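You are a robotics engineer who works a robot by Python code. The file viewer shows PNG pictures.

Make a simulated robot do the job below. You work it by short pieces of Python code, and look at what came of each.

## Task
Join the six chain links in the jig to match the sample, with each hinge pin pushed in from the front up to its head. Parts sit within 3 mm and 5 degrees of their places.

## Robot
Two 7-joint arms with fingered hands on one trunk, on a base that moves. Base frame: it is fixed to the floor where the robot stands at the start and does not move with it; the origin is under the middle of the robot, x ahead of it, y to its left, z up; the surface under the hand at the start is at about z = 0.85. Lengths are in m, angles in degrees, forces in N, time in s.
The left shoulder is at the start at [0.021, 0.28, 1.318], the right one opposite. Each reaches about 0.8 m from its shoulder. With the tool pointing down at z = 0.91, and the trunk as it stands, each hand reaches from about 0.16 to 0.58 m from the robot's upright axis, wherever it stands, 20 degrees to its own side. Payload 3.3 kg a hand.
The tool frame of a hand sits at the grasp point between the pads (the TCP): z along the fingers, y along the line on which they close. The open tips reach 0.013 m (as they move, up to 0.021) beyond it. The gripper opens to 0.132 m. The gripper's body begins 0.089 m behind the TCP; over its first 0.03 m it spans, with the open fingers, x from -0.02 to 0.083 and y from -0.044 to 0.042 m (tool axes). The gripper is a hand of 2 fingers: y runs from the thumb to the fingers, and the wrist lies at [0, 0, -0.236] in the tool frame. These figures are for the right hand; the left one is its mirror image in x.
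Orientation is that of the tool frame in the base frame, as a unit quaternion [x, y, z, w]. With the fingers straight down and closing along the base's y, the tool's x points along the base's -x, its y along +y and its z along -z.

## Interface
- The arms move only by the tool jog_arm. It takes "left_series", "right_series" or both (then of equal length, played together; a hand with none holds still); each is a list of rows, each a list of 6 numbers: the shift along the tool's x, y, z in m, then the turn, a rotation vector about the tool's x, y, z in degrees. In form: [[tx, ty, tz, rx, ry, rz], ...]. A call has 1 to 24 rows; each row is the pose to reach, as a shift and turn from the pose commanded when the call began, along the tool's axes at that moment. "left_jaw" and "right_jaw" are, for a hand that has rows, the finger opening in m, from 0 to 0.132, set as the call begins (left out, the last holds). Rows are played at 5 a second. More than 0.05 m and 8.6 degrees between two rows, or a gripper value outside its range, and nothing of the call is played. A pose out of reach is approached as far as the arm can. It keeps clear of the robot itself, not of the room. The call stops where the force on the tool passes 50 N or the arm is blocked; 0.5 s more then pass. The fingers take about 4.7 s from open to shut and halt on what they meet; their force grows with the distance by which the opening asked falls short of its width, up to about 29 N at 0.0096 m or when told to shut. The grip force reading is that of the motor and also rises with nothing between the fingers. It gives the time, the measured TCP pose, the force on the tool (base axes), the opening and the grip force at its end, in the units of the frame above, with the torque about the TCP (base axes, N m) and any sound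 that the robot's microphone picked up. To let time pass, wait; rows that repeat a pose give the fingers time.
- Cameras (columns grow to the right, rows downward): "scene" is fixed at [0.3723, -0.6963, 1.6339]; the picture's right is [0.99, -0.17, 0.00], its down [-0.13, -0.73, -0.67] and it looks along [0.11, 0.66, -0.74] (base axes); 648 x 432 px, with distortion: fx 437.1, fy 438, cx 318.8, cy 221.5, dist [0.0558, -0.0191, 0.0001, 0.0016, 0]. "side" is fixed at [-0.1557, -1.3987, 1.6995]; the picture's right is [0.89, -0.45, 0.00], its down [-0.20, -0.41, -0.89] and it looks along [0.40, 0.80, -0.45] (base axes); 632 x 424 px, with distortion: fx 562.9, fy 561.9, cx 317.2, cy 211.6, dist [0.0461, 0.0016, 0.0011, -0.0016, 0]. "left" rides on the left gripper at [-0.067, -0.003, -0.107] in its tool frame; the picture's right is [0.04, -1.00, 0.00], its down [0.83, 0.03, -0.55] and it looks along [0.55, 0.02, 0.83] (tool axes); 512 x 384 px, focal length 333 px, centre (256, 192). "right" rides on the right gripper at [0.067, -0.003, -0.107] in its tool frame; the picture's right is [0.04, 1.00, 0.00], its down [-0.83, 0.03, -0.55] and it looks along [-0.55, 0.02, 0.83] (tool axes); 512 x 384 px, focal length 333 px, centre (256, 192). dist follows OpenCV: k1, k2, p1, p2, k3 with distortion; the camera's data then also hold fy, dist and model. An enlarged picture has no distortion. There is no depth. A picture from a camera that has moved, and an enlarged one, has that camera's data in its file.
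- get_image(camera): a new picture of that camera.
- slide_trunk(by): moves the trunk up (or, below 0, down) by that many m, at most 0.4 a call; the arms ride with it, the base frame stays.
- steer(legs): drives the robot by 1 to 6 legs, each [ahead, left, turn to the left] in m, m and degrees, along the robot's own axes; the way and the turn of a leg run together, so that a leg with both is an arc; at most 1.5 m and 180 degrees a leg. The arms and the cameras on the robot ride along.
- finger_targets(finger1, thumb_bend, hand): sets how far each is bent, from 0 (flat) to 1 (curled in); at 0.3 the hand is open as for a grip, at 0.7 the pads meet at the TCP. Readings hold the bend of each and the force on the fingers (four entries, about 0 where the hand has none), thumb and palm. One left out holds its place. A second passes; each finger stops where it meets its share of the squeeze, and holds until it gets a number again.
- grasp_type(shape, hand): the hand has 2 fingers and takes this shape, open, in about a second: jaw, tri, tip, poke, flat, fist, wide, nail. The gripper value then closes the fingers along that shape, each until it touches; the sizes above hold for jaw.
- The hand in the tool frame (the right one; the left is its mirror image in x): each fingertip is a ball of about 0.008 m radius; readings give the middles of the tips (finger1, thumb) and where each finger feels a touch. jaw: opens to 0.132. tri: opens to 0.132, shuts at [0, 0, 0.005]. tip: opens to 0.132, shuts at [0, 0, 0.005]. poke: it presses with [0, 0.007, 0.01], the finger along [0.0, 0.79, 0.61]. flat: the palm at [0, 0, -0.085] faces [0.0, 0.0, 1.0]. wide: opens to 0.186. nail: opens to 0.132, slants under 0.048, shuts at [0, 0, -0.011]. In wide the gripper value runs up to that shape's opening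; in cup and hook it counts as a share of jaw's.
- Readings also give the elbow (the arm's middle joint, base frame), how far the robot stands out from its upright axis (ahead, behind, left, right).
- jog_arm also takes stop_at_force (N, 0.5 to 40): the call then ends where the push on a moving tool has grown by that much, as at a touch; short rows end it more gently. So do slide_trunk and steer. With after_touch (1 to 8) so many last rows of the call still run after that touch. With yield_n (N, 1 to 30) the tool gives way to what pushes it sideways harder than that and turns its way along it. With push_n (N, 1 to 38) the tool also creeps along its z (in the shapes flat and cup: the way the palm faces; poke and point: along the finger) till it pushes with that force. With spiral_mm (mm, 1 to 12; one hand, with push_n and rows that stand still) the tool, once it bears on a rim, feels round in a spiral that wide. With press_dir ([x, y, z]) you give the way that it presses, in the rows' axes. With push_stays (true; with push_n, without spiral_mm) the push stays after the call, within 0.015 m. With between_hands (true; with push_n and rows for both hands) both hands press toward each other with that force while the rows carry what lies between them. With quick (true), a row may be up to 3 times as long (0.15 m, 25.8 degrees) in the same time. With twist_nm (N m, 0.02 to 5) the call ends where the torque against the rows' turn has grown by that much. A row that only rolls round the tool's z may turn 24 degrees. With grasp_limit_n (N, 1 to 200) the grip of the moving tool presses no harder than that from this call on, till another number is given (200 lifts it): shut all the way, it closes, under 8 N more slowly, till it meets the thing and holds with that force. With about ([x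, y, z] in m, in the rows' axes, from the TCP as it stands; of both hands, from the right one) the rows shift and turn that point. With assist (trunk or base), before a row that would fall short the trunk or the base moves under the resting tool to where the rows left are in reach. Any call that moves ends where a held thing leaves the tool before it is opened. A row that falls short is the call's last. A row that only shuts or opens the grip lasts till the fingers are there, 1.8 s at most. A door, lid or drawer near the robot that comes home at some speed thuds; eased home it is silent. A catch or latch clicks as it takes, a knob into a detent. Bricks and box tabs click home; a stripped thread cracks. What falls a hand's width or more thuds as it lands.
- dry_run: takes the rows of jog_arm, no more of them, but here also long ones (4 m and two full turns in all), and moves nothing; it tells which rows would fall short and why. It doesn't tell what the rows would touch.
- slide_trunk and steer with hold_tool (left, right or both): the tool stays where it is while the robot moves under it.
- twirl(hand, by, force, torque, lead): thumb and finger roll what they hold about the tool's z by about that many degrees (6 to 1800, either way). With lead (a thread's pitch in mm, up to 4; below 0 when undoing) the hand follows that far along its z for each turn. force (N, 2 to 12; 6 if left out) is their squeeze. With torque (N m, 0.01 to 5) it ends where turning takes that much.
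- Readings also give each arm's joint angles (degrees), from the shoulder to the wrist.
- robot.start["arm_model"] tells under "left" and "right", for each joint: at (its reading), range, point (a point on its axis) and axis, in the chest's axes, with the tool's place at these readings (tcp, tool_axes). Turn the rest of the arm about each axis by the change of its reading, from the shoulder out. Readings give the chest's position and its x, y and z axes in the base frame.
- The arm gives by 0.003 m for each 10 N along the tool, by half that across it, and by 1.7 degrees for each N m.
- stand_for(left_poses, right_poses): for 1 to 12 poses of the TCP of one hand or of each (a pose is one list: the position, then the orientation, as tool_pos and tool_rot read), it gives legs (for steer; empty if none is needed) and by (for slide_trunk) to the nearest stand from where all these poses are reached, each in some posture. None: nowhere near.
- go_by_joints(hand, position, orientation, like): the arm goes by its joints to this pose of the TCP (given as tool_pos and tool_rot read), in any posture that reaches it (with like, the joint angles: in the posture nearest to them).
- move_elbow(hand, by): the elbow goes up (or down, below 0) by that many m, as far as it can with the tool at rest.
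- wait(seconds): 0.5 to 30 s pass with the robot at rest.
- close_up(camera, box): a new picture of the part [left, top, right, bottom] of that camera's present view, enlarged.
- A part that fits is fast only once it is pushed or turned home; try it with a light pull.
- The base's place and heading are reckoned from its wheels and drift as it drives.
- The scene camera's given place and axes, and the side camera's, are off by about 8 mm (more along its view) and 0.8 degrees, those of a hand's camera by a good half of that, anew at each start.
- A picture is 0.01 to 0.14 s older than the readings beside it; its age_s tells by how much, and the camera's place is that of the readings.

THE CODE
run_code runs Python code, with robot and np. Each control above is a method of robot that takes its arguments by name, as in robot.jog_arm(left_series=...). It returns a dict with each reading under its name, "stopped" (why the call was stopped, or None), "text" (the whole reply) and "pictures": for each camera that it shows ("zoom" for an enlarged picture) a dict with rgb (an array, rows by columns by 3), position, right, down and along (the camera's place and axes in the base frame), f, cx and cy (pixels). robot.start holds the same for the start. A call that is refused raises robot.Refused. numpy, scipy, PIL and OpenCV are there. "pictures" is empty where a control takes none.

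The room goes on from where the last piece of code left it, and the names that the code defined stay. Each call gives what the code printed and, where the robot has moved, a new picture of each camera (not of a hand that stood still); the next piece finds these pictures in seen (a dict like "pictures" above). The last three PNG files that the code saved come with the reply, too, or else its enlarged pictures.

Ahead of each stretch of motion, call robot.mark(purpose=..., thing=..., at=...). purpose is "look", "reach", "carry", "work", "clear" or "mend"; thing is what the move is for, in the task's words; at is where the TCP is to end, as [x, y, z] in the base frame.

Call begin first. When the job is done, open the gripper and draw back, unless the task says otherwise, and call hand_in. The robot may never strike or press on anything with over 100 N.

Request:
begin()

```text
The code runs in /workdir/runs/start0.
t: 0.0
left_tool_pos: [0.3975, 0.1029, 1.1333]
left_tool_rot: [0.0, 1.0, 0.0, -0.001]
left_force: [-0.1, 0.7, -0.2]
left_torque: [-0.01, 0.02, 0.01]
left_grip_width: 0.1318
left_gripper_force: 0.0
left_shape: jaw
left_bend: [0.3, 0.3]
left_finger forces: [0.0, 0.0, 0.1, 0.0, 0.0, 0.0]
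left_fingertips: [[0.0001, 0.0739, 0.0052], [0.0, -0.0747, 0.0054]]
left_joint angles: [121.0, 5.1, -108.9, 87.4, -75.6, 31.1, -98.7]
left_elbow: [0.2765, 0.2801, 1.4582]
right_tool_pos: [0.2872, -0.1951, 1.1508]
right_tool_rot: [0.001, 1.0, 0.001, -0.001]
right_force: [-0.2, -0.3, 1.0]
right_torque: [-0.02, -0.05, -0.04]
right_grip_width: 0.1319
right_gripper_force: 0.0
right_shape: jaw
right_bend: [0.3, 0.3]
right_finger forces: [0.0, 0.1, 0.0, 0.0, 0.0, 0.1]
right_fingertips: [[0.0004, 0.0742, 0.0047], [-0.0006, -0.0746, 0.0051]]
right_joint angles: [121.7, 29.8, -91.3, 129.0, -83.5, 30.0, 100.7]
right_elbow: [0.2482, -0.4005, 1.4547]
trunk travel left (down, up): [-0.599, 0.162]
robot x, y, heading: [0.0023, 0.003, 0.1]
stands out: [0.488, 0.28, 0.343, 0.457]
chest position: [0.0073, 0.0001, 1.316]
chest axes: [[1.0, 0.0, -0.0087], [0.0, 1.0, 0.0007], [0.0087, -0.0007, 1.0]]
at 0 s; pictures: scene, right, left, side
```

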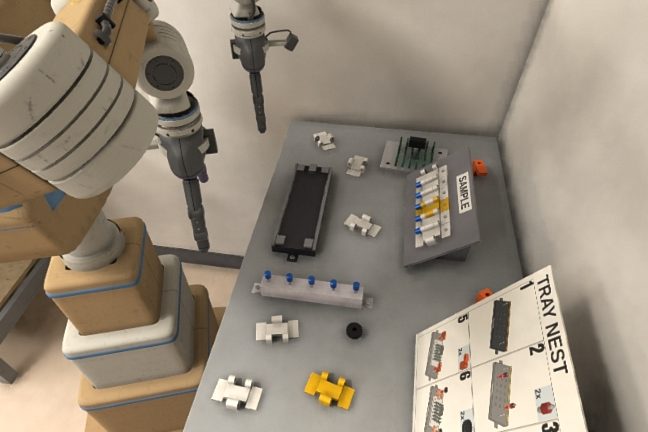

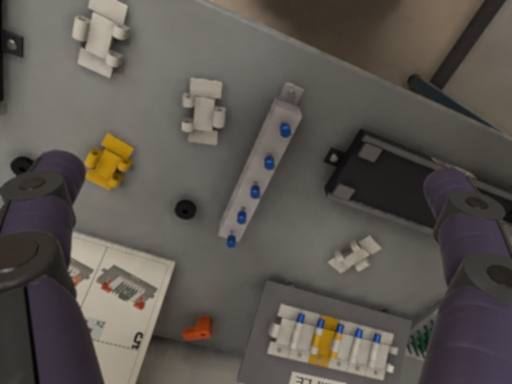

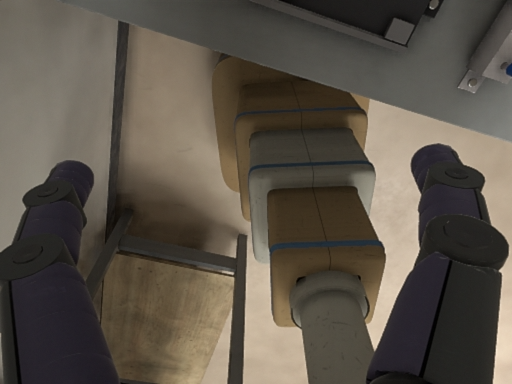

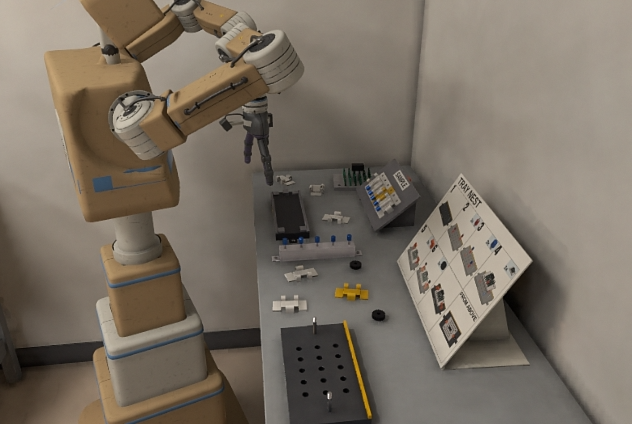

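```python
from PIL import Image
import json
print(robot.start.keys())
print(robot.start['arm_model'])
for k,v in robot.start['pictures'].items():
    print(k,{a:b for a,b in v.items() if a!='rgb'})
def zoom(cam,box,name):
    r=robot.close_up(camera=cam,box=box)
    p=r['pictures']['zoom']
    Image.fromarray(np.asarray(p['rgb']).astype(np.uint8)).save(name)
    print(name,np.asarray(p['rgb']).shape,{a:b for a,b in p.items() if a!='rgb'})
    return p
z1=zoom('scene',[385,150,505,270],'a.png')
z2=zoom('scene',[255,150,375,270],'b.png')
z3=zoom('right',[250,275,410,384],'c.png')
```

```text
dict_keys(['stopped', 'text', 't', 'left_tool_pos', 'left_tool_rot', 'left_force', 'left_torque', 'left_grip_width', 'left_gripper_force', 'left_shape', 'left_bend', 'left_finger forces', 'left_fingertips', 'left_joint angles', 'left_elbow', 'right_tool_pos', 'right_tool_rot', 'right_force', 'right_torque', 'right_grip_width', 'right_gripper_force', 'right_shape', 'right_bend', 'right_finger forces', 'right_fingertips', 'right_joint angles', 'right_elbow', 'trunk travel left (down, up)', 'robot x, y, heading', 'stands out', 'chest position', 'chest axes', 'pictures', 'arm_model'])
{'left': {'at': [120.99, 5.06, -108.85, 87.44, -75.6, 31.09, -98.75], 'range': [[-66.0, 170.0], [-23.0, 147.0], [-147.0, 147.0], [2.0, 144.0], [-84.0, 84.0], [-115.0, 115.0], [-172.0, 172.0]], 'point': [[0.0152, 0.215, 0.0008], [0.0152, 0.2811, 0.0008], [0.0896, 0.2888, 0.0458], [0.27, 0.2802, 0.1444], [0.3486, 0.0982, 0.1179], [0.3854, 0.1037, 0.0577], [0.386, 0.1037, 0.0027]], 'axis': [[0.0, -1.0, 0.0007], [-0.5181, 0.0006, 0.8553], [-0.852, -0.0886, -0.516], [0.4659, 0.3213, -0.8244], [-0.8405, -0.1306, -0.5259], [-0.1521, 0.9884, -0.0023], [-0.0114, 0.0006, 0.9999]], 'slides': [False, False, False, False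, False, False, False], 'tcp': [0.3881, 0.1036, -0.1786], 'tool_axes': [[-0.9999, -0.0001, -0.0114], [-0.0001, 1.0, -0.0006], [0.0114, -0.0006, -0.9999]]}, 'right': {'at': [121.66, 29.75, -91.29, 128.97, -83.53, 29.97, 100.68], 'range': [[-66.0, 170.0], [-23.0, 147.0], [-147.0, 147.0], [2.0, 144.0], [-84.0, 84.0], [-115.0, 115.0], [-172.0, 172.0]], 'point': [[0.0152, -0.2133, 0.0011], [0.0152, -0.2793, 0.0011], [0.0796, -0.3227, 0.0412], [0.2421, -0.3992, 0.1416], [0.2409, -0.1992, 0.1362], [0.2764, -0.1928, 0.0753], [0.277, -0.1928, 0.0203]], 'axis': [[0.0, -1.0, 0.0007], [0.5281, -0.0006, -0.8492], [0.7373, -0.4959, 0.4588], [-0.5184, 0.0201, 0.8549], [0.8457, 0.1603, 0.5091], [-0.1845, 0.9828, -0.0031], [0.0114, -0.001, -0.9999]], 'slides': [False, False, False, False, False, False, False], 'tcp': [0.2791, -0.193, -0.1611], 'tool_axes': [[-0.9999, 0.0009, -0.0114], [0.0009, 1.0, -0.001], [0.0114, -0.001, -0.9999]]}}
scene {'position': array([ 0.3723, -0.6963,  1.6339]), 'right': array([ 0.9853, -0.1709,  0.    ]), 'down': array([-0.1273, -0.7336, -0.6676]), 'along': array([ 0.1141,  0.6578, -0.7445]), 'f': 437.1, 'cx': 318.8, 'cy': 221.5, 'fy': 438.0, 'dist': array([ 0.0558, -0.0191,  0.0001,  0.0016,  0.    ]), 'model': 'radial', 'age_s': 0.128}
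right {'position': array([ 0.2221, -0.1969,  1.2572]), 'right': array([-3.990e-02,  9.992e-01,  3.000e-04]), 'down': array([0.8329, 0.0331, 0.5524]), 'along': array([ 0.5519,  0.0223, -0.8336]), 'f': 333.1, 'cx': 256.0, 'cy': 192.0, 'age_s': 0.113}
left {'position': array([0.4634, 0.0982, 1.24  ]), 'right': array([-0.0413, -0.9992, -0.0019]), 'down': array([-0.8321,  0.0334,  0.5536]), 'along': array([-0.553 ,  0.0245, -0.8328]), 'f': 333.1, 'cx': 256.0, 'cy': 192.0, 'age_s': 0.13}
side {'position': array([-0.1557, -1.3987,  1.6995]), 'right': array([ 0.8946, -0.4468,  0.    ]), 'down': array([-0.203 , -0.4064, -0.8908]), 'along': array([ 0.3981,  0.797 , -0.4543]), 'f': 562.9, 'cx': 317.2, 'cy': 211.6, 'fy': 561.9, 'dist': array([ 0.0461,  0.0016,  0.0011, -0.0016,  0.    ]), 'model': 'radial', 'age_s': 0.126}
a.png (436, 648, 3) {'position': array([ 0.3723, -0.6963,  1.6339]), 'right': array([ 0.9853, -0.1709,  0.    ]), 'down': array([-0.1273, -0.7336, -0.6676]), 'along': array([ 0.1141,  0.6578, -0.7445]), 'f': 1596.8, 'cx': -132.7, 'cy': 259.8, 'age_s': 0.128}
b.png (436, 648, 3) {'position': array([ 0.3723, -0.6963,  1.6339]), 'right': array([ 0.9853, -0.1709,  0.    ]), 'down': array([-0.1273, -0.7336, -0.6676]), 'along': array([ 0.1141,  0.6578, -0.7445]), 'f': 1594.7, 'cx': 337.9, 'cy': 259.8, 'age_s': 0.128}
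c.png (384, 512, 3) {'position': array([ 0.2221, -0.1969,  1.2572]), 'right': array([-3.990e-02,  9.992e-01,  3.000e-04]), 'down': array([0.8329, 0.0331, 0.5524]), 'along': array([ 0.5519,  0.0223, -0.8336]), 'f': 1065.9, 'cx': 19.2, 'cy': -230.4, 'age_s': 0.113}
at 0 s; pictures: a.png, b.png, c.png
```

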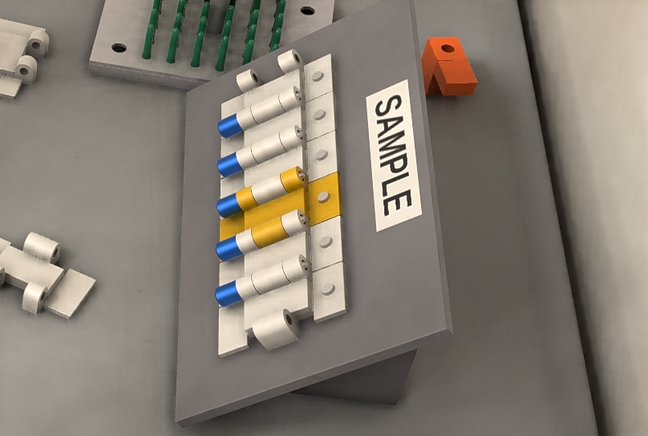

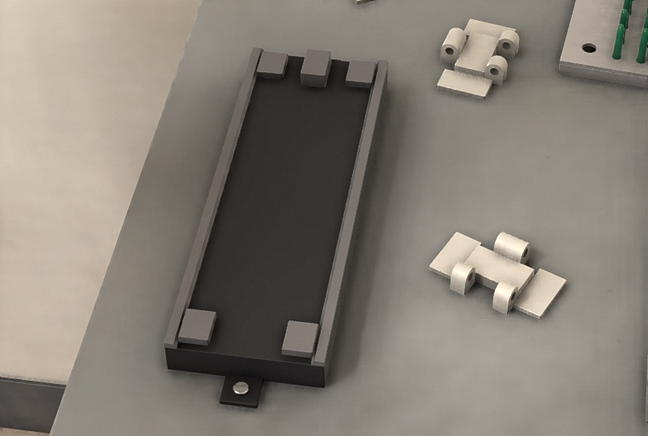

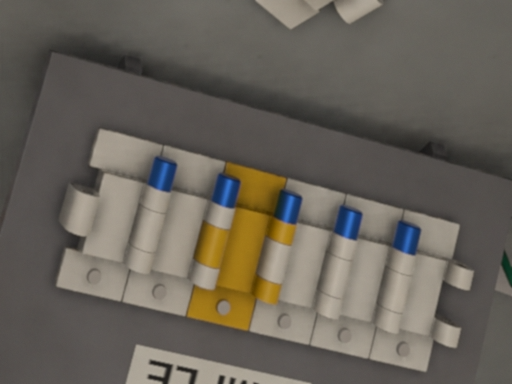

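```python
z1=zoom('right',[50,0,160,85],'a.png')
z2=zoom('right',[160,70,250,150],'b.png')
z3=zoom('right',[65,125,155,195],'c.png')
```

```text
a.png (384, 512, 3) {'position': array([ 0.2221, -0.1969,  1.2572]), 'right': array([-3.990e-02,  9.992e-01,  3.000e-04]), 'down': array([0.8329, 0.0331, 0.5524]), 'along': array([ 0.5519,  0.0223, -0.8336]), 'f': 1504.8, 'cx': 938.2, 'cy': 867.4, 'age_s': 0.113}
b.png (384, 512, 3) {'position': array([ 0.2221, -0.1969,  1.2572]), 'right': array([-3.990e-02,  9.992e-01,  3.000e-04]), 'down': array([0.8329, 0.0331, 0.5524]), 'along': array([ 0.5519,  0.0223, -0.8336]), 'f': 1598.8, 'cx': 500.8, 'cy': 585.6, 'age_s': 0.113}
c.png (384, 512, 3) {'position': array([ 0.2221, -0.1969,  1.2572]), 'right': array([-3.990e-02,  9.992e-01,  3.000e-04]), 'down': array([0.8329, 0.0331, 0.5524]), 'along': array([ 0.5519,  0.0223, -0.8336]), 'f': 1827.2, 'cx': 1056.9, 'cy': 367.5, 'age_s': 0.113}
at 0 s; pictures: a.png, b.png, c.png
```

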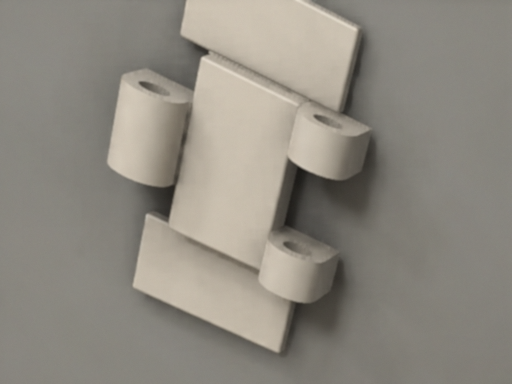

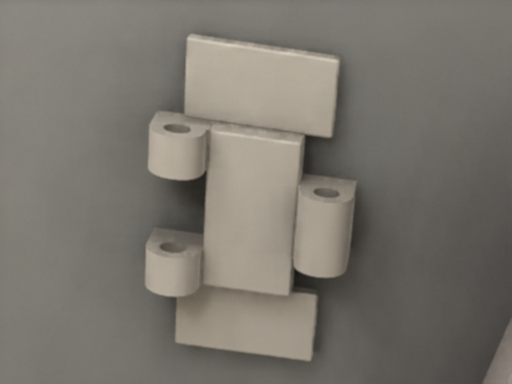

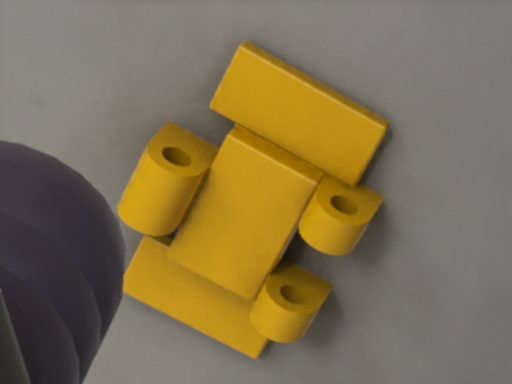

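```python
z1=zoom('scene',[200,360,308,432],'a.png')
z2=zoom('scene',[275,355,383,427],'b.png')
z3=zoom('scene',[245,260,380,350],'c.png')
```

```text
a.png (436, 648, 3) {'position': array([ 0.3723, -0.6963,  1.6339]), 'right': array([ 0.9853, -0.1709,  0.    ]), 'down': array([-0.1273, -0.7336, -0.6676]), 'along': array([ 0.1141,  0.6578, -0.7445]), 'f': 2643.7, 'cx': 713.5, 'cy': -824.4, 'age_s': 0.128}
b.png (436, 648, 3) {'position': array([ 0.3723, -0.6963,  1.6339]), 'right': array([ 0.9853, -0.1709,  0.    ]), 'down': array([-0.1273, -0.7336, -0.6676]), 'along': array([ 0.1141,  0.6578, -0.7445]), 'f': 2639.8, 'cx': 263.3, 'cy': -794.0, 'age_s': 0.128}
c.png (436, 648, 3) {'position': array([ 0.3723, -0.6963,  1.6339]), 'right': array([ 0.9853, -0.1709,  0.    ]), 'down': array([-0.1273, -0.7336, -0.6676]), 'along': array([ 0.1141,  0.6578, -0.7445]), 'f': 2101.7, 'cx': 354.4, 'cy': -180.9, 'age_s': 0.128}
at 0 s; pictures: a.png, b.png, c.png
```

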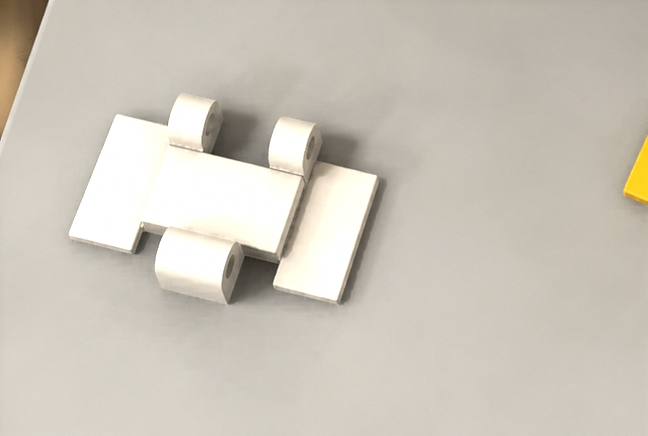

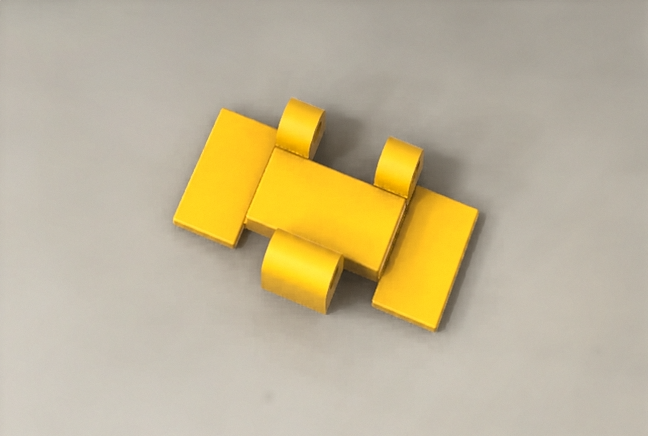

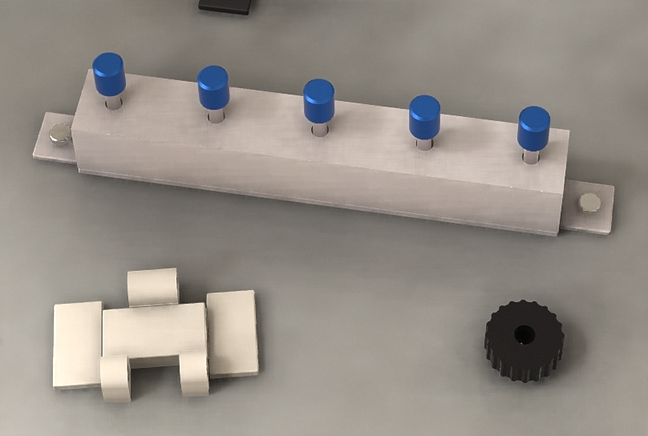

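```python
z1=zoom('scene',[290,115,398,187],'a.png')
z2=zoom('scene',[385,160,493,252],'b.png')
z3=zoom('side',[262,225,382,320],'c.png')
```

```text
a.png (436, 648, 3) {'position': array([ 0.3723, -0.6963,  1.6339]), 'right': array([ 0.9853, -0.1709,  0.    ]), 'down': array([-0.1273, -0.7336, -0.6676]), 'along': array([ 0.1141,  0.6578, -0.7445]), 'f': 2628.0, 'cx': 173.2, 'cy': 639.8, 'age_s': 0.128}
b.png (436, 648, 3) {'position': array([ 0.3723, -0.6963,  1.6339]), 'right': array([ 0.9853, -0.1709,  0.    ]), 'down': array([-0.1273, -0.7336, -0.6676]), 'along': array([ 0.1141,  0.6578, -0.7445]), 'f': 2082.8, 'cx': -244.2, 'cy': 291.5, 'age_s': 0.128}
c.png (421, 632, 3) {'position': array([-0.1557, -1.3987,  1.6995]), 'right': array([ 0.8946, -0.4468,  0.    ]), 'down': array([-0.203 , -0.4064, -0.8908]), 'along': array([ 0.3981,  0.797 , -0.4543]), 'f': 2498.7, 'cx': 294.4, 'cy': -59.6, 'age_s': 0.126}
at 0 s; pictures: a.png, b.png, c.png
```

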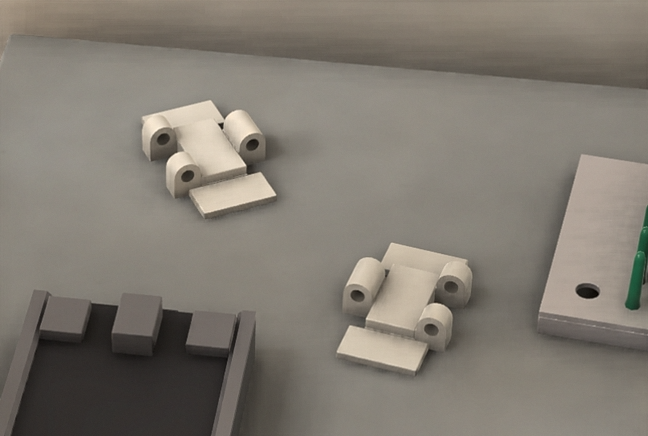

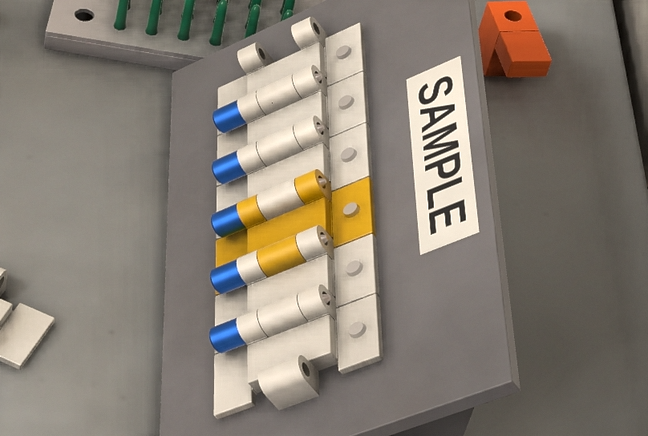

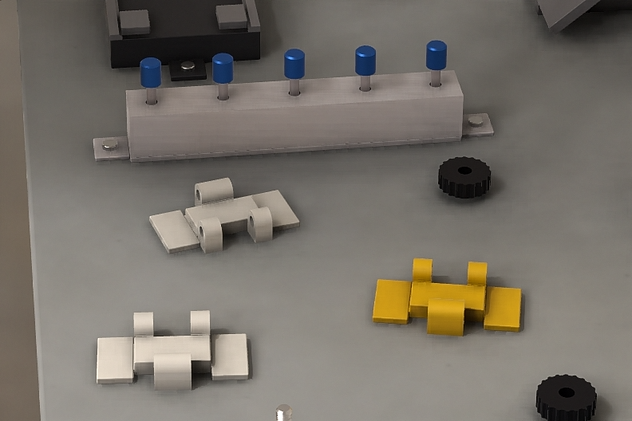

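```python
import cv2
from scipy.spatial.transform import Rotation as Rot
np.set_printoptions(precision=4,suppress=True,linewidth=150)
P0=robot.start['pictures']
def camR(p):
    M=np.array([p['right'],p['down'],p['along']],float).T
    u,s,vt=np.linalg.svd(M); return u@vt
def ray(p,uv):
    if 'dist' in p:
        K=np.array([[p['f'],0,p['cx']],[0,p['fy'],p['cy']],[0,0,1]])
        xy=cv2.undistortPoints(np.array([[uv]],float),K,np.array(p['dist']))[0,0]
    else: xy=[(uv[0]-p['cx'])/p['f'],(uv[1]-p['cy'])/p['f']]
    d=camR(p)@np.array([xy[0],xy[1],1]); return np.array(p['position']),d/np.linalg.norm(d)
def onz(p,uv,z):
    o,d=ray(p,uv); return o+d*(z-o[2])/d[2]
def tri(obs):
    A=np.zeros((3,3));b=np.zeros(3);rs=[]
    for p,uv in obs:
        o,d=ray(p,uv);M=np.eye(3)-np.outer(d,d);A+=M;b+=M@o;rs.append((o,M))
    X=np.linalg.solve(A,b); return X,[round(np.linalg.norm(M@(X-o))*1000,1) for o,M in rs]
S,Rr,L,Sd=P0['scene'],P0['right'],P0['left'],P0['side']
for a,b,c in zip([(267.5,274),(289.5,277),(311.5,280),(333.5,283),(356.5,286)],[(286,130),(270,163),(255.5,191),(242,217),(231,242)],[(286,241),(302,240),(318.5,239.3),(334.5,238.5),(350.5,237.3)]):
    print('pin',*tri([(S,a),(Rr,b),(Sd,c)]))
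for n,a,b,c in [('w1',(237,393),(100,38),(289,304)),('w2',(276,329),(204,112),(301,272)),('y',(329,390),(107,163),(351,292)),('w3',(363,225),(355,255),(336,217))]:
    print(n,*tri([(S,a),(Rr,b),(Sd,c)]))
print('w4',*tri([(S,(357,165)),(Sd,(317,188))]))
print('w5',*tri([(S,(324.5,140)),(Sd,(285,180))]))
for uv in [(272,250),(316,255),(297,166),(333,168),(291,121),(186,431)]:
    print(uv,onz(S,uv,0.85))
z1=zoom('right',[315,120,455,225],'a.png')
z2=zoom('side',[255,170,360,245],'b.png')
z3=zoom('left',[330,0,512,110],'c.png')
```

```text
pin [ 0.3619 -0.1678  0.9204] [np.float64(15.2), np.float64(9.1), np.float64(8.3)]
pin [ 0.4039 -0.182   0.9195] [np.float64(15.0), np.float64(8.6), np.float64(8.7)]
pin [ 0.446  -0.1965  0.9177] [np.float64(14.0), np.float64(8.1), np.float64(9.5)]
pin [ 0.4877 -0.2118  0.9174] [np.float64(13.1), np.float64(7.5), np.float64(9.6)]
pin [ 0.5309 -0.226   0.9174] [np.float64(13.4), np.float64(7.5), np.float64(9.6)]
w1 [ 0.2848 -0.3708  0.8666] [np.float64(15.2), np.float64(9.0), np.float64(10.0)]
w2 [ 0.3643 -0.2625  0.8717] [np.float64(16.3), np.float64(9.0), np.float64(10.2)]
y [ 0.4426 -0.3946  0.8669] [np.float64(14.0), np.float64(7.8), np.float64(9.8)]
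w3 [ 0.5899 -0.0347  0.8761] [np.float64(15.4), np.float64(8.5), np.float64(11.0)]
w4 [0.601  0.1038 0.9255] [np.float64(6.9), np.float64(6.9)]
w5 [0.5426 0.2321 0.9137] [np.float64(7.9), np.float64(7.9)]
(272, 250) [ 0.3727 -0.0711  0.85  ]
(316, 255) [ 0.4689 -0.1023  0.85  ]
(297, 166) [0.4686 0.2054 0.85  ]
(333, 168) [0.5633 0.1806 0.85  ]
(291, 121) [0.4791 0.4118 0.85  ]
(186, 431) [ 0.1936 -0.4274  0.85  ]
a.png (384, 512, 3) {'position': array([ 0.2221, -0.1969,  1.2572]), 'right': array([-0.0399,  0.9992,  0.0003]), 'down': array([0.8329, 0.0331, 0.5524]), 'along': array([ 0.5519,  0.0223, -0.8336]), 'f': 1218.1, 'cx': -215.8, 'cy': 263.3, 'age_s': 0.113}
b.png (421, 632, 3) {'position': array([-0.1557, -1.3987,  1.6995]), 'right': array([ 0.8946, -0.4468,  0.    ]), 'down': array([-0.203 , -0.4064, -0.8908]), 'along': array([ 0.3981,  0.797 , -0.4543]), 'f': 3159.7, 'cx': 370.2, 'cy': 233.7, 'age_s': 0.126}
c.png (384, 512, 3) {'position': array([0.4634, 0.0982, 1.24  ]), 'right': array([-0.0413, -0.9992, -0.0019]), 'down': array([-0.8321,  0.0334,  0.5536]), 'along': array([-0.553 ,  0.0245, -0.8328]), 'f': 937.0, 'cx': -208.2, 'cy': 540.1, 'age_s': 0.13}
at 0 s; pictures: a.png, b.png, c.png
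```

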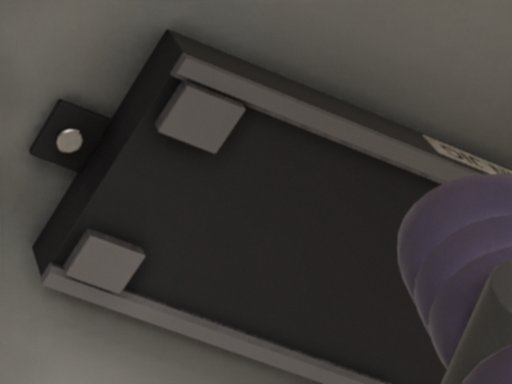

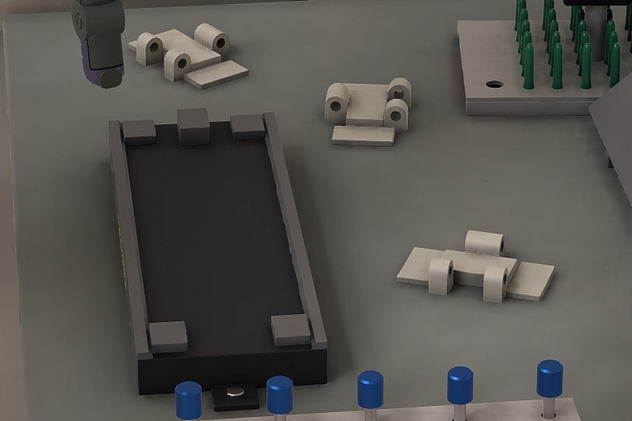

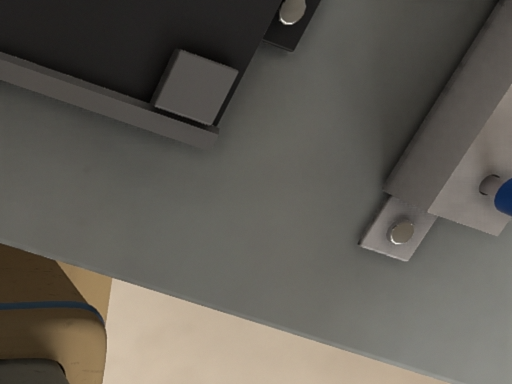

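```python
def zoom(cam,box,name=None,scale=1):
    r=robot.close_up(camera=cam,box=[int(b) for b in box])
    p=r['pictures']['zoom']; p['cam']=cam
    if name:
        im=Image.fromarray(np.asarray(p['rgb']).astype(np.uint8))
        if scale!=1: im=im.resize((int(im.width*scale),int(im.height*scale)),Image.BICUBIC)
        im.save(name)
    return p
r=robot.close_up(camera='scene',box=[150,190,258,262]); print({k:v for k,v in r.items() if k!='pictures'})
z1=zoom('scene',[146,186,254,258],'a.png')
z2=zoom('scene',[206,68,314,140],'b.png')
z3=zoom('side',[208,122,313,192],'c.png')
```

```text
{'stopped': None, 'text': '6.05 times; it has an f, cx and cy of its own', '6.05 times; it has an f, cx and cy of its own': ''}
at 0 s; pictures: a.png, b.png, c.png
```

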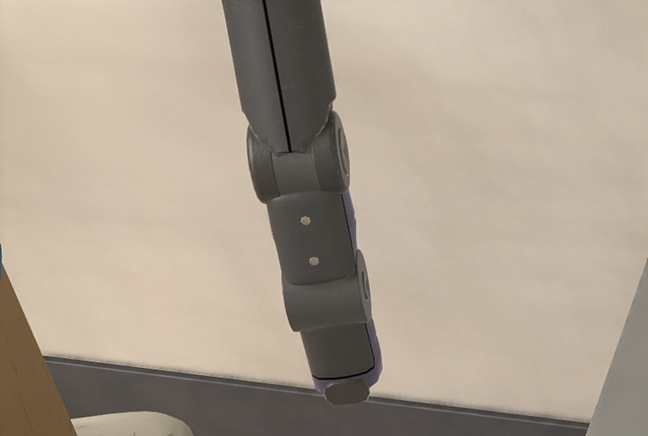

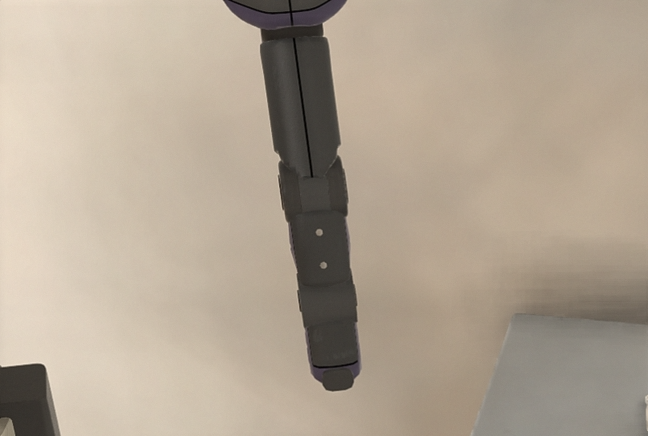

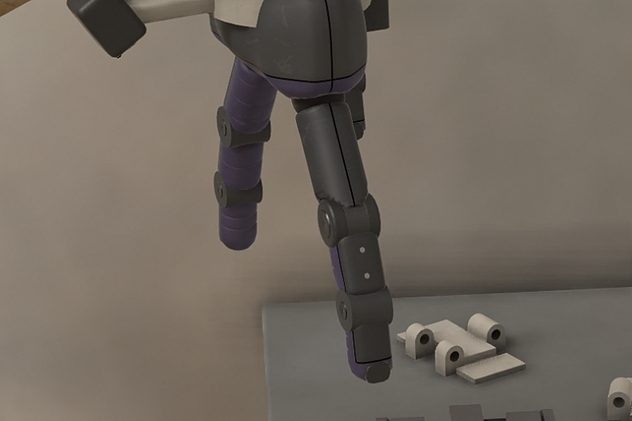

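```python
z1=zoom('right',[0,140,128,236],'a.png')
z2=zoom('right',[400,145,512,229],'b.png')
z3=zoom('left',[384,130,512,226],'c.png')
```

```text
at 0 s; pictures: a.png, b.png, c.png
```

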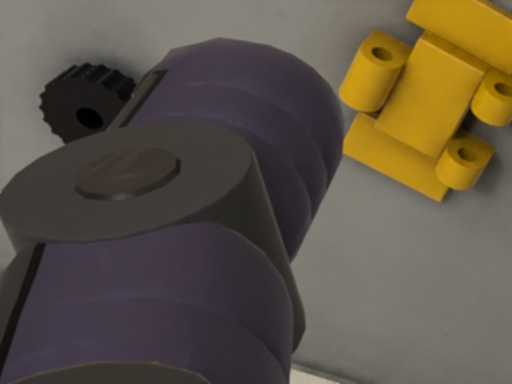

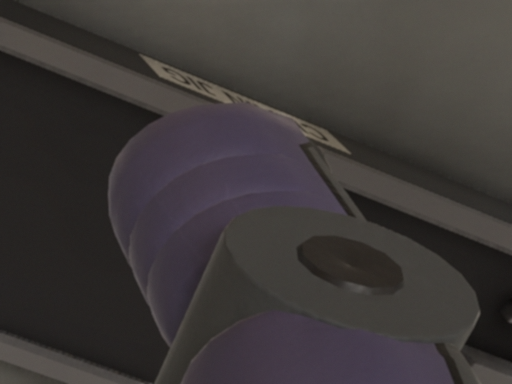

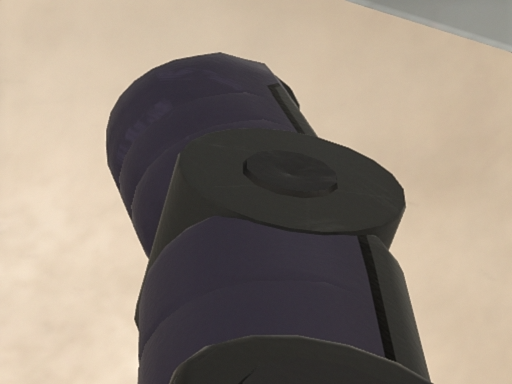

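```python
from scipy.optimize import least_squares
from scipy.ndimage import map_coordinates, gaussian_filter
from PIL import ImageDraw
PAR={};PRI={}
def addp(n,v,s):
    v=np.atleast_1d(np.array(v,float));PAR[n]=v.copy();PRI[n]=(v.copy(),np.broadcast_to(np.array(s,float),v.shape).copy())
d2r=np.pi/180
for c in ['scene','side']: addp('c_'+c,np.zeros(6),[.008,.008,.014,.8*d2r,.8*d2r,.8*d2r])
for c in ['left','right']: addp('c_'+c,np.zeros(6),[.004,.004,.006,.45*d2r,.45*d2r,.45*d2r])
addp('zt',[0.85],0.01)
LN=['a1','a2','w','t','ab','wb','hb','p2','hk','r','s','d1','d2','rh']
addp('link',np.array([22.5,42,17.5,4,21.5,10,11,18,13,7,10,10.6,21.5,3.3])/1000,0.004)
JN=['bu1','bu2','bv1','bv2','bh','ru1','ru2','rv','rh','cu','cv1','cv2','ch','H','fv1','fv2']
addp('jig',np.array([24,41,110,128,6,43,49,130,6,8,105,128,14,18,110,128])/1000,0.015)
def vec(names):
    return {n:np.eye(len(names))[i] for i,n in enumerate(names)}
class NS: 
    def __init__(s,d): s.__dict__.update(d)
l=NS(vec(LN)); j=NS(vec(JN))
def Rz(a): c,s=np.cos(a),np.sin(a); return np.array([[c,-s,0],[s,c,0],[0,0,1]])
def rv(w): return cv2.Rodrigues(np.array(w,float))[0]
OBJ={}
def table_link(n,x,y,yaw):
    addp(n,[x,y,yaw*d2r],[.05,.05,1])
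    OBJ[n]=('link',lambda P,n=n:(Rz(P[n][2]),np.array([P[n][0],P[n][1],P['zt'][0]])),[n,'zt'])
table_link('w1',.285,-.37,-20);table_link('w2',.364,-.26,175);table_link('ye',.44,-.39,-32);table_link('w3',.59,-.03,145)
table_link('w4',.62,.2,-110);table_link('w5',.55,.32,110)
addp('J',[.465,.04,-19*d2r],[.05,.05,1])
OBJ['J']=('jig',lambda P:(Rz(P['J'][2]),np.array([P['J'][0],P['J'][1],P['zt'][0]+P['jig'][13]])),['J','zt','jig'])
def campose(p,P):
    if '_R' not in p: p['_R']=camR(p)
    R=p['_R'];c=P['c_'+p['cam']]
    Rc=R@rv(c[3:]);t=np.array(p['position'])+R@c[:3]
    st=p.get('st')
    if st and st in P:
        s=P[st];dR=rv(s[3:]);tc=p['tcp']
        Rc=dR@Rc;t=tc+dR@(t-tc)+s[:3]
    return Rc,t
def proj(p,X,P=None):
    R,t=campose(p,PAR if P is None else P);Y=(np.atleast_2d(X)-t)@R
    return np.c_[p['f']*Y[:,0]/Y[:,2]+p['cx'],p['f']*Y[:,1]/Y[:,2]+p['cy']]
def world(o,A,P):
    m,fn,_=OBJ[o];R,t=fn(P);return (A@P[m])@R.T+t
# a block of observations: deps, fn(P)->residuals
def pdeps(p): return ['c_'+p['cam']]+([p['st']] if p.get('st') else [])
def ptobs(p,o,lst,sig=1.5):
    A=np.array([np.array(a) for a,uv in lst]);UV=np.array([uv for a,uv in lst],float)+0.5
    return dict(deps=pdeps(p)+[OBJ[o][0]]+OBJ[o][2],fn=lambda P:((proj(p,world(o,A,P),P)-UV)/sig).ravel(),name=(p['cam'],o))
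def freeobs(p,n,uv,sig=1.5):
    return dict(deps=pdeps(p)+[n],fn=lambda P:((proj(p,P[n],P)-np.array(uv)-.5)/sig).ravel(),name=(p['cam'],n))
def solve(blocks,free=None,iters=8,c=2.0,cov=False):
    if free is None: free=sorted({d for b in blocks for d in b['deps']})
    idx={};k=0
    for n in free: idx[n]=np.arange(k,k+len(PAR[n]));k+=len(PAR[n])
    for it in range(iters):
        H=np.zeros((k,k));g=np.zeros(k)
        for n in free:
            m,s=PRI[n];H[idx[n],idx[n]]+=1/s**2;g[idx[n]]+=(PAR[n]-m)/s**2
        for b in blocks:
            ds=[d for d in dict.fromkeys(b['deps']) if d in idx]
            if not ds: continue
            r=b['fn'](PAR)
            if len(r)==0: continue
            J=[];ii=[]
            for d in ds:
                for q in range(len(PAR[d])):
                    old=PAR[d][q];PAR[d][q]=old+1e-6;J.append((b['fn'](PAR)-r)/1e-6);PAR[d][q]=old;ii.append(idx[d][q])
            J=np.array(J).T;w=(1/(1+(r/c)**2) if not b.get('l2') else np.ones(len(r)))*b.get('w',1)
            H[np.ix_(ii,ii)]+=J.T@(J*w[:,None]);g[ii]+=J.T@(w*r)
        dx=-np.linalg.solve(H,g)
        for n in free: PAR[n]=PAR[n]+dx[idx[n]]
        if np.abs(dx).max()<3e-6: break
    sd=np.sqrt(np.diag(np.linalg.inv(H)))
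    return {n:sd[idx[n]] for n in free}
def W(sa,sb): return (sa*l.a2,sb*l.w,l.t)
def HS(sa): return (sa*l.s,-l.p2,l.hk)
def HD(a): return (a,l.p2,l.hk)
Z={}
for n,cam,box in [('s_w1','scene',[200,360,308,432]),('s_ye','scene',[275,355,383,427]),('s_rack','scene',[245,260,380,350]),('s_jig','scene',[255,150,375,270]),('s_far','scene',[290,115,398,187]),
  ('r_w1','right',[50,0,160,85]),('r_w2','right',[160,70,250,150]),('r_ye','right',[65,125,155,195]),('r_jig','right',[315,120,455,225]),('l_jig','left',[330,0,512,110]),
  ('d_near','side',[262,225,382,320]),('d_far','side',[255,170,360,245]),('s_rt','scene',[146,186,254,258]),('s_lt','scene',[206,68,314,140]),('d_rt','side',[208,122,313,192]),
  ('r_w3','right',[312,222,398,286]),('r_rack','right',[190,75,330,255]),('l_jig2','left',[240,0,400,100])]:
    Z[n]=zoom(cam,box)
B0=[
ptobs(Z['s_w1'],'w1',[(W(-1,1),(118,114)),(W(-1,-1),(69,237)),(W(1,1),(378,175)),(W(1,-1),(338,300)),((l.ab,l.wb,l.hb),(303,177)),((l.ab,-l.wb,l.hb),(278,253)),((-l.ab,-l.wb,l.hb),(143,222)),(HS(1),(230.5,266)),(HD(l.d2),(311,148))]),
ptobs(Z['r_w1'],'w1',[(W(-1,1),(360,28)),(W(1,-1),(133,286)),(W(1,1),(280,351)),(HS(-1),(154,89)),(HD(-l.d2),(327,122)),(HD(l.d1),(297,249)),((-l.ab,-l.wb,l.hb),(202,58)),((l.ab,-l.wb,l.hb),(169,224))]),
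ptobs(Z['r_w2'],'w2',[(W(1,1),(188,38)),(W(1,-1),(338,59)),(W(-1,1),(176,342)),(W(-1,-1),(311,359)),(HD(l.d2),(177,128)),(HD(-l.d1),(173,247)),(HS(1),(326,193))]),
ptobs(Z['s_rack'],'w2',[(W(1,-1),(54,305)),(W(1,1),(53,387)),(W(-1,-1),(254,290)),(W(-1,1),(258,372))]),
ptobs(Z['s_ye'],'ye',[(W(-1,1),(222,109)),(W(-1,-1),(173,220)),(W(1,1),(479,209)),(W(1,-1),(436,326))]),
ptobs(Z['r_ye'],'ye',[(W(-1,-1),(243,44)),(W(-1,1),(386,126)),(W(1,1),(256,358)),(HS(-1),(176,156)),(HD(-l.d2),(343,205)),(HD(l.d1),(293,294))]),
ptobs(Z['d_near'],'w1',[(W(-1,1),(97,338)),(W(-1,-1),(97,378)),(W(1,1),(246,334)),(W(1,-1),(249,374))]),
ptobs(Z['d_near'],'ye',[(W(-1,1),(377,279)),(W(-1,-1),(372,316)),(W(1,1),(521,288)),(W(1,-1),(520,326))]),
ptobs(Z['d_near'],'w2',[(W(1,-1),(149,216)),(W(1,1),(166,248)),(W(-1,-1),(281,189)),(W(-1,1),(300,221))]),
ptobs(Z['s_jig'],'w3',[(W(1,-1),(457,232)),(W(1,1),(429,266)),(W(-1,-1),(567,279)),(W(-1,1),(541,315)),(HS(-1),(525,252)),(HD(-l.d2),(512,298))]),
ptobs(Z['d_far'],'w3',[(W(1,-1),(413,247)),(W(1,1),(396,277)),(W(-1,-1),(555,265)),(W(-1,1),(541,295))]),
ptobs(Z['s_far'],'w4',[(W(1,-1),(336,352)),(W(1,1),(417,370)),(W(-1,-1),(391,242)),(W(-1,1),(467,258)),(HS(1),(358,295)),(HD(l.d2),(431,328)),(HD(-l.d1),(451,286))]),
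ptobs(Z['s_far'],'w5',[(W(-1,1),(205,213)),(W(-1,-1),(277,194)),(W(1,-1),(211,99)),(W(1,1),(141,116)),(HS(-1),(254,143)),(HD(-l.d2),(187,175)),(HD(l.d1),(163,139))]),
ptobs(Z['d_far'],'w4',[(W(1,-1),(332,139)),(W(1,1),(394,141)),(HS(1),(335,103)),(HD(l.d2),(396,116))]),
ptobs(Z['d_far'],'w5',[(W(-1,1),(200,82)),(W(-1,-1),(249,70)),(HS(-1),(223,43)),(HD(-l.d2),(182,64)),(HD(l.d1),(154,48))]),
ptobs(Z['s_jig'],'J',[((-j.bu2,-j.bv1,j.bh),(188,309)),((-j.bu1,-j.bv1,j.bh),(216,312)),((-j.bu1,-j.bv2,j.bh),(209,339)),((-j.bu2,-j.bv2,j.bh),(179,335)),
  ((j.bu1,-j.bv1,j.bh),(289,320)),((j.bu2,-j.bv1,j.bh),(318,323)),((j.bu2,-j.bv2,j.bh),(312,351)),((j.bu1,-j.bv2,j.bh),(282,348)),
  ((-j.bu2,j.fv2,j.bh),(263,52)),((-j.bu1,j.fv2,j.bh),(288,54)),((-j.bu1,j.fv1,j.bh),(283,74)),((-j.bu2,j.fv1,j.bh),(257,71)),
  ((j.bu1,j.fv2,j.bh),(351,60)),((j.bu2,j.fv2,j.bh),(376,63)),((j.bu2,j.fv1,j.bh),(372,82)),((j.bu1,j.fv1,j.bh),(346,79)),
  ((-j.cu,j.cv2,j.ch),(307,49)),((j.cu,j.cv2,j.ch),(331,51)),((j.cu,j.cv1,j.ch),(326,75)),((-j.cu,j.cv1,j.ch),(301,73)),((-j.ru2,-j.rv,-j.H),(167,369)),((j.ru2,-j.rv,-j.H),(324,387))]),
ptobs(Z['r_jig'],'J',[((-j.bu2,-j.bv2,j.bh),(184,85)),((-j.bu2,-j.bv1,j.bh),(245,108)),((-j.bu1,-j.bv1,j.bh),(215,152)),((-j.bu1,-j.bv2,j.bh),(157,129)),((j.bu1,-j.bv2,j.bh),(85,235)),((j.bu1,-j.bv1,j.bh),(145,256)),((j.bu2,-j.bv1,j.bh),(120,292)),((j.bu2,-j.bv2,j.bh),(64,273))]),
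ptobs(Z['l_jig'],'J',[((-j.bu1,-j.bv1,j.bh),(179,49)),((-j.bu1,-j.bv2,j.bh),(238,70)),((-j.bu2,-j.bv2,j.bh),(212,124)),((-j.bu2,-j.bv1,j.bh),(154,106))]),
ptobs(Z['d_far'],'J',[((-j.bu2,-j.bv1,j.bh),(149,322)),((-j.bu1,-j.bv1,j.bh),(184,320)),((j.bu1,-j.bv1,j.bh),(271,316)),((j.bu2,-j.bv1,j.bh),(306,314)),((-j.ru2,-j.rv,-j.H),(139,394)),((j.ru2,-j.rv,-j.H),(327,383)),((-j.cu,j.cv2,j.ch),(176,109)),((j.cu,j.cv2,j.ch),(206,108))]),
]
addp('sc1',[.42,-.1,.855],.05);addp('sc2',[.34,-.16,.855],.05)
B0+=[freeobs(Z['s_jig'],'sc1',(240.5,387)),freeobs(Z['r_jig'],'sc1',(69,141)),freeobs(Z['l_jig'],'sc1',(292,11)),freeobs(Z['d_far'],'sc1',(235,392)),
     freeobs(Z['s_rack'],'sc2',(60,131)),freeobs(Z['l_jig'],'sc2',(402,233)),freeobs(Z['d_near'],'sc2',(110,143))]
st=robot.start
def tipw(st,h,i): return np.array(st[h+'_tool_pos'])+Rot.from_quat(st[h+'_tool_rot']).apply(st[h+'_fingertips'][i])
addp('rth',tipw(st,'right',1),.001);addp('rfi',tipw(st,'right',0),.001);addp('lth',tipw(st,'left',1),.001)
BT=[freeobs(Z['s_rt'],'rth',(347,372),4),freeobs(Z['s_lt'],'lth',(336,366),4),freeobs(Z['d_rt'],'rfi',(237,233),3),freeobs(Z['d_rt'],'rth',(369,362),3)]
solve(B0+BT,c=1000,iters=10)
sd=solve(B0+BT,iters=20)
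for n in sd: print(n,PAR[n],sd[n])
for b in B0+BT: print(b['name'],np.round(np.sqrt(np.mean(b['fn'](PAR)**2)),2),end='; ')
```

```text
J [ 0.4795  0.0646 -0.3395] [0.0025 0.006  0.0037]
c_left [-0.0003  0.0018 -0.0049 -0.0005 -0.0012  0.0068] [0.003  0.0027 0.0037 0.0065 0.0062 0.006 ]
c_right [-0.0006 -0.0003 -0.0004  0.0005  0.0039 -0.0056] [0.0022 0.002  0.0017 0.0036 0.0036 0.0031]
c_scene [ 0.0072 -0.0039  0.0028  0.0132  0.0026  0.0103] [0.0032 0.0022 0.0045 0.0026 0.0037 0.0035]
c_side [ 0.0001  0.0055  0.004  -0.0058  0.0026 -0.0012] [0.0047 0.0028 0.0086 0.0018 0.0031 0.0031]
jig [0.0234 0.0418 0.1145 0.1383 0.0077 0.043  0.05   0.1431 0.006  0.009  0.1111 0.1379 0.0138 0.0194 0.1154 0.137 ] [0.0002 0.0003 0.0057 0.0058 0.0087 0.015  0.0005 0.0059 0.015  0.0004 0.0059 0.006  0.0087 0.0087 0.0058 0.0058]
link [0.0225 0.0415 0.0186 0.0033 0.0205 0.0115 0.0081 0.0191 0.0113 0.007  0.0097 0.0108 0.0208 0.0033] [0.004  0.0003 0.0001 0.0012 0.0002 0.0002 0.0013 0.0002 0.0012 0.004  0.0003 0.0003 0.0003 0.004 ]
lth [0.3974 0.0281 1.1277] [0.0009 0.001  0.0009]
rfi [ 0.2871 -0.121   1.1461] [0.0009 0.001  0.0009]
rth [ 0.2874 -0.2695  1.1457] [0.0008 0.0009 0.0009]
sc1 [ 0.4275 -0.0819  0.856 ] [0.0015 0.0022 0.0026]
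sc2 [ 0.344  -0.1476  0.8547] [0.0013 0.0022 0.0027]
w1 [ 0.2895 -0.3656 -0.4099] [0.0014 0.0022 0.0045]
w2 [ 0.3732 -0.2552  3.0406] [0.0013 0.002  0.005 ]
w3 [ 0.6075 -0.0161  2.408 ] [0.0023 0.0028 0.0105]
w4 [ 0.6471  0.2007 -2.1029] [0.0027 0.0038 0.008 ]
w5 [0.5806 0.3274 1.7702] [0.0026 0.0044 0.0085]
ye [ 0.4509 -0.3894 -0.571 ] [0.0017 0.0023 0.0049]
zt [0.8499] [0.0027]
('scene', 'w1') 0.55; ('right', 'w1') 0.51; ('right', 'w2') 0.36; ('scene', 'w2') 0.47; ('scene', 'ye') 0.58; ('right', 'ye') 0.61; ('side', 'w1') 0.33; ('side', 'ye') 0.28; ('side', 'w2') 0.94; ('scene', 'w3') 0.59; ('side', 'w3') 0.33; ('scene', 'w4') 0.33; ('scene', 'w5') 0.41; ('side', 'w4') 0.71; ('side', 'w5') 0.91; ('scene', 'J') 0.4; ('right', 'J') 0.81; ('left', 'J') 0.58; ('side', 'J') 0.29; ('scene', 'sc1') 0.26; ('right', 'sc1') 0.65; ('left', 'sc1') 0.38; ('side', 'sc1') 0.72; ('scene', 'sc2') 0.55; ('left', 'sc2') 0.29; ('side', 'sc2') 0.27; ('scene', 'rth') 0.04; ('scene', 'lth') 0.23; ('side', 'rfi') 0.21; ('side', 'rth') 0.29;
at 0 s; pictures: 039_zoom.png, 040_zoom.png, 041_zoom.png
```

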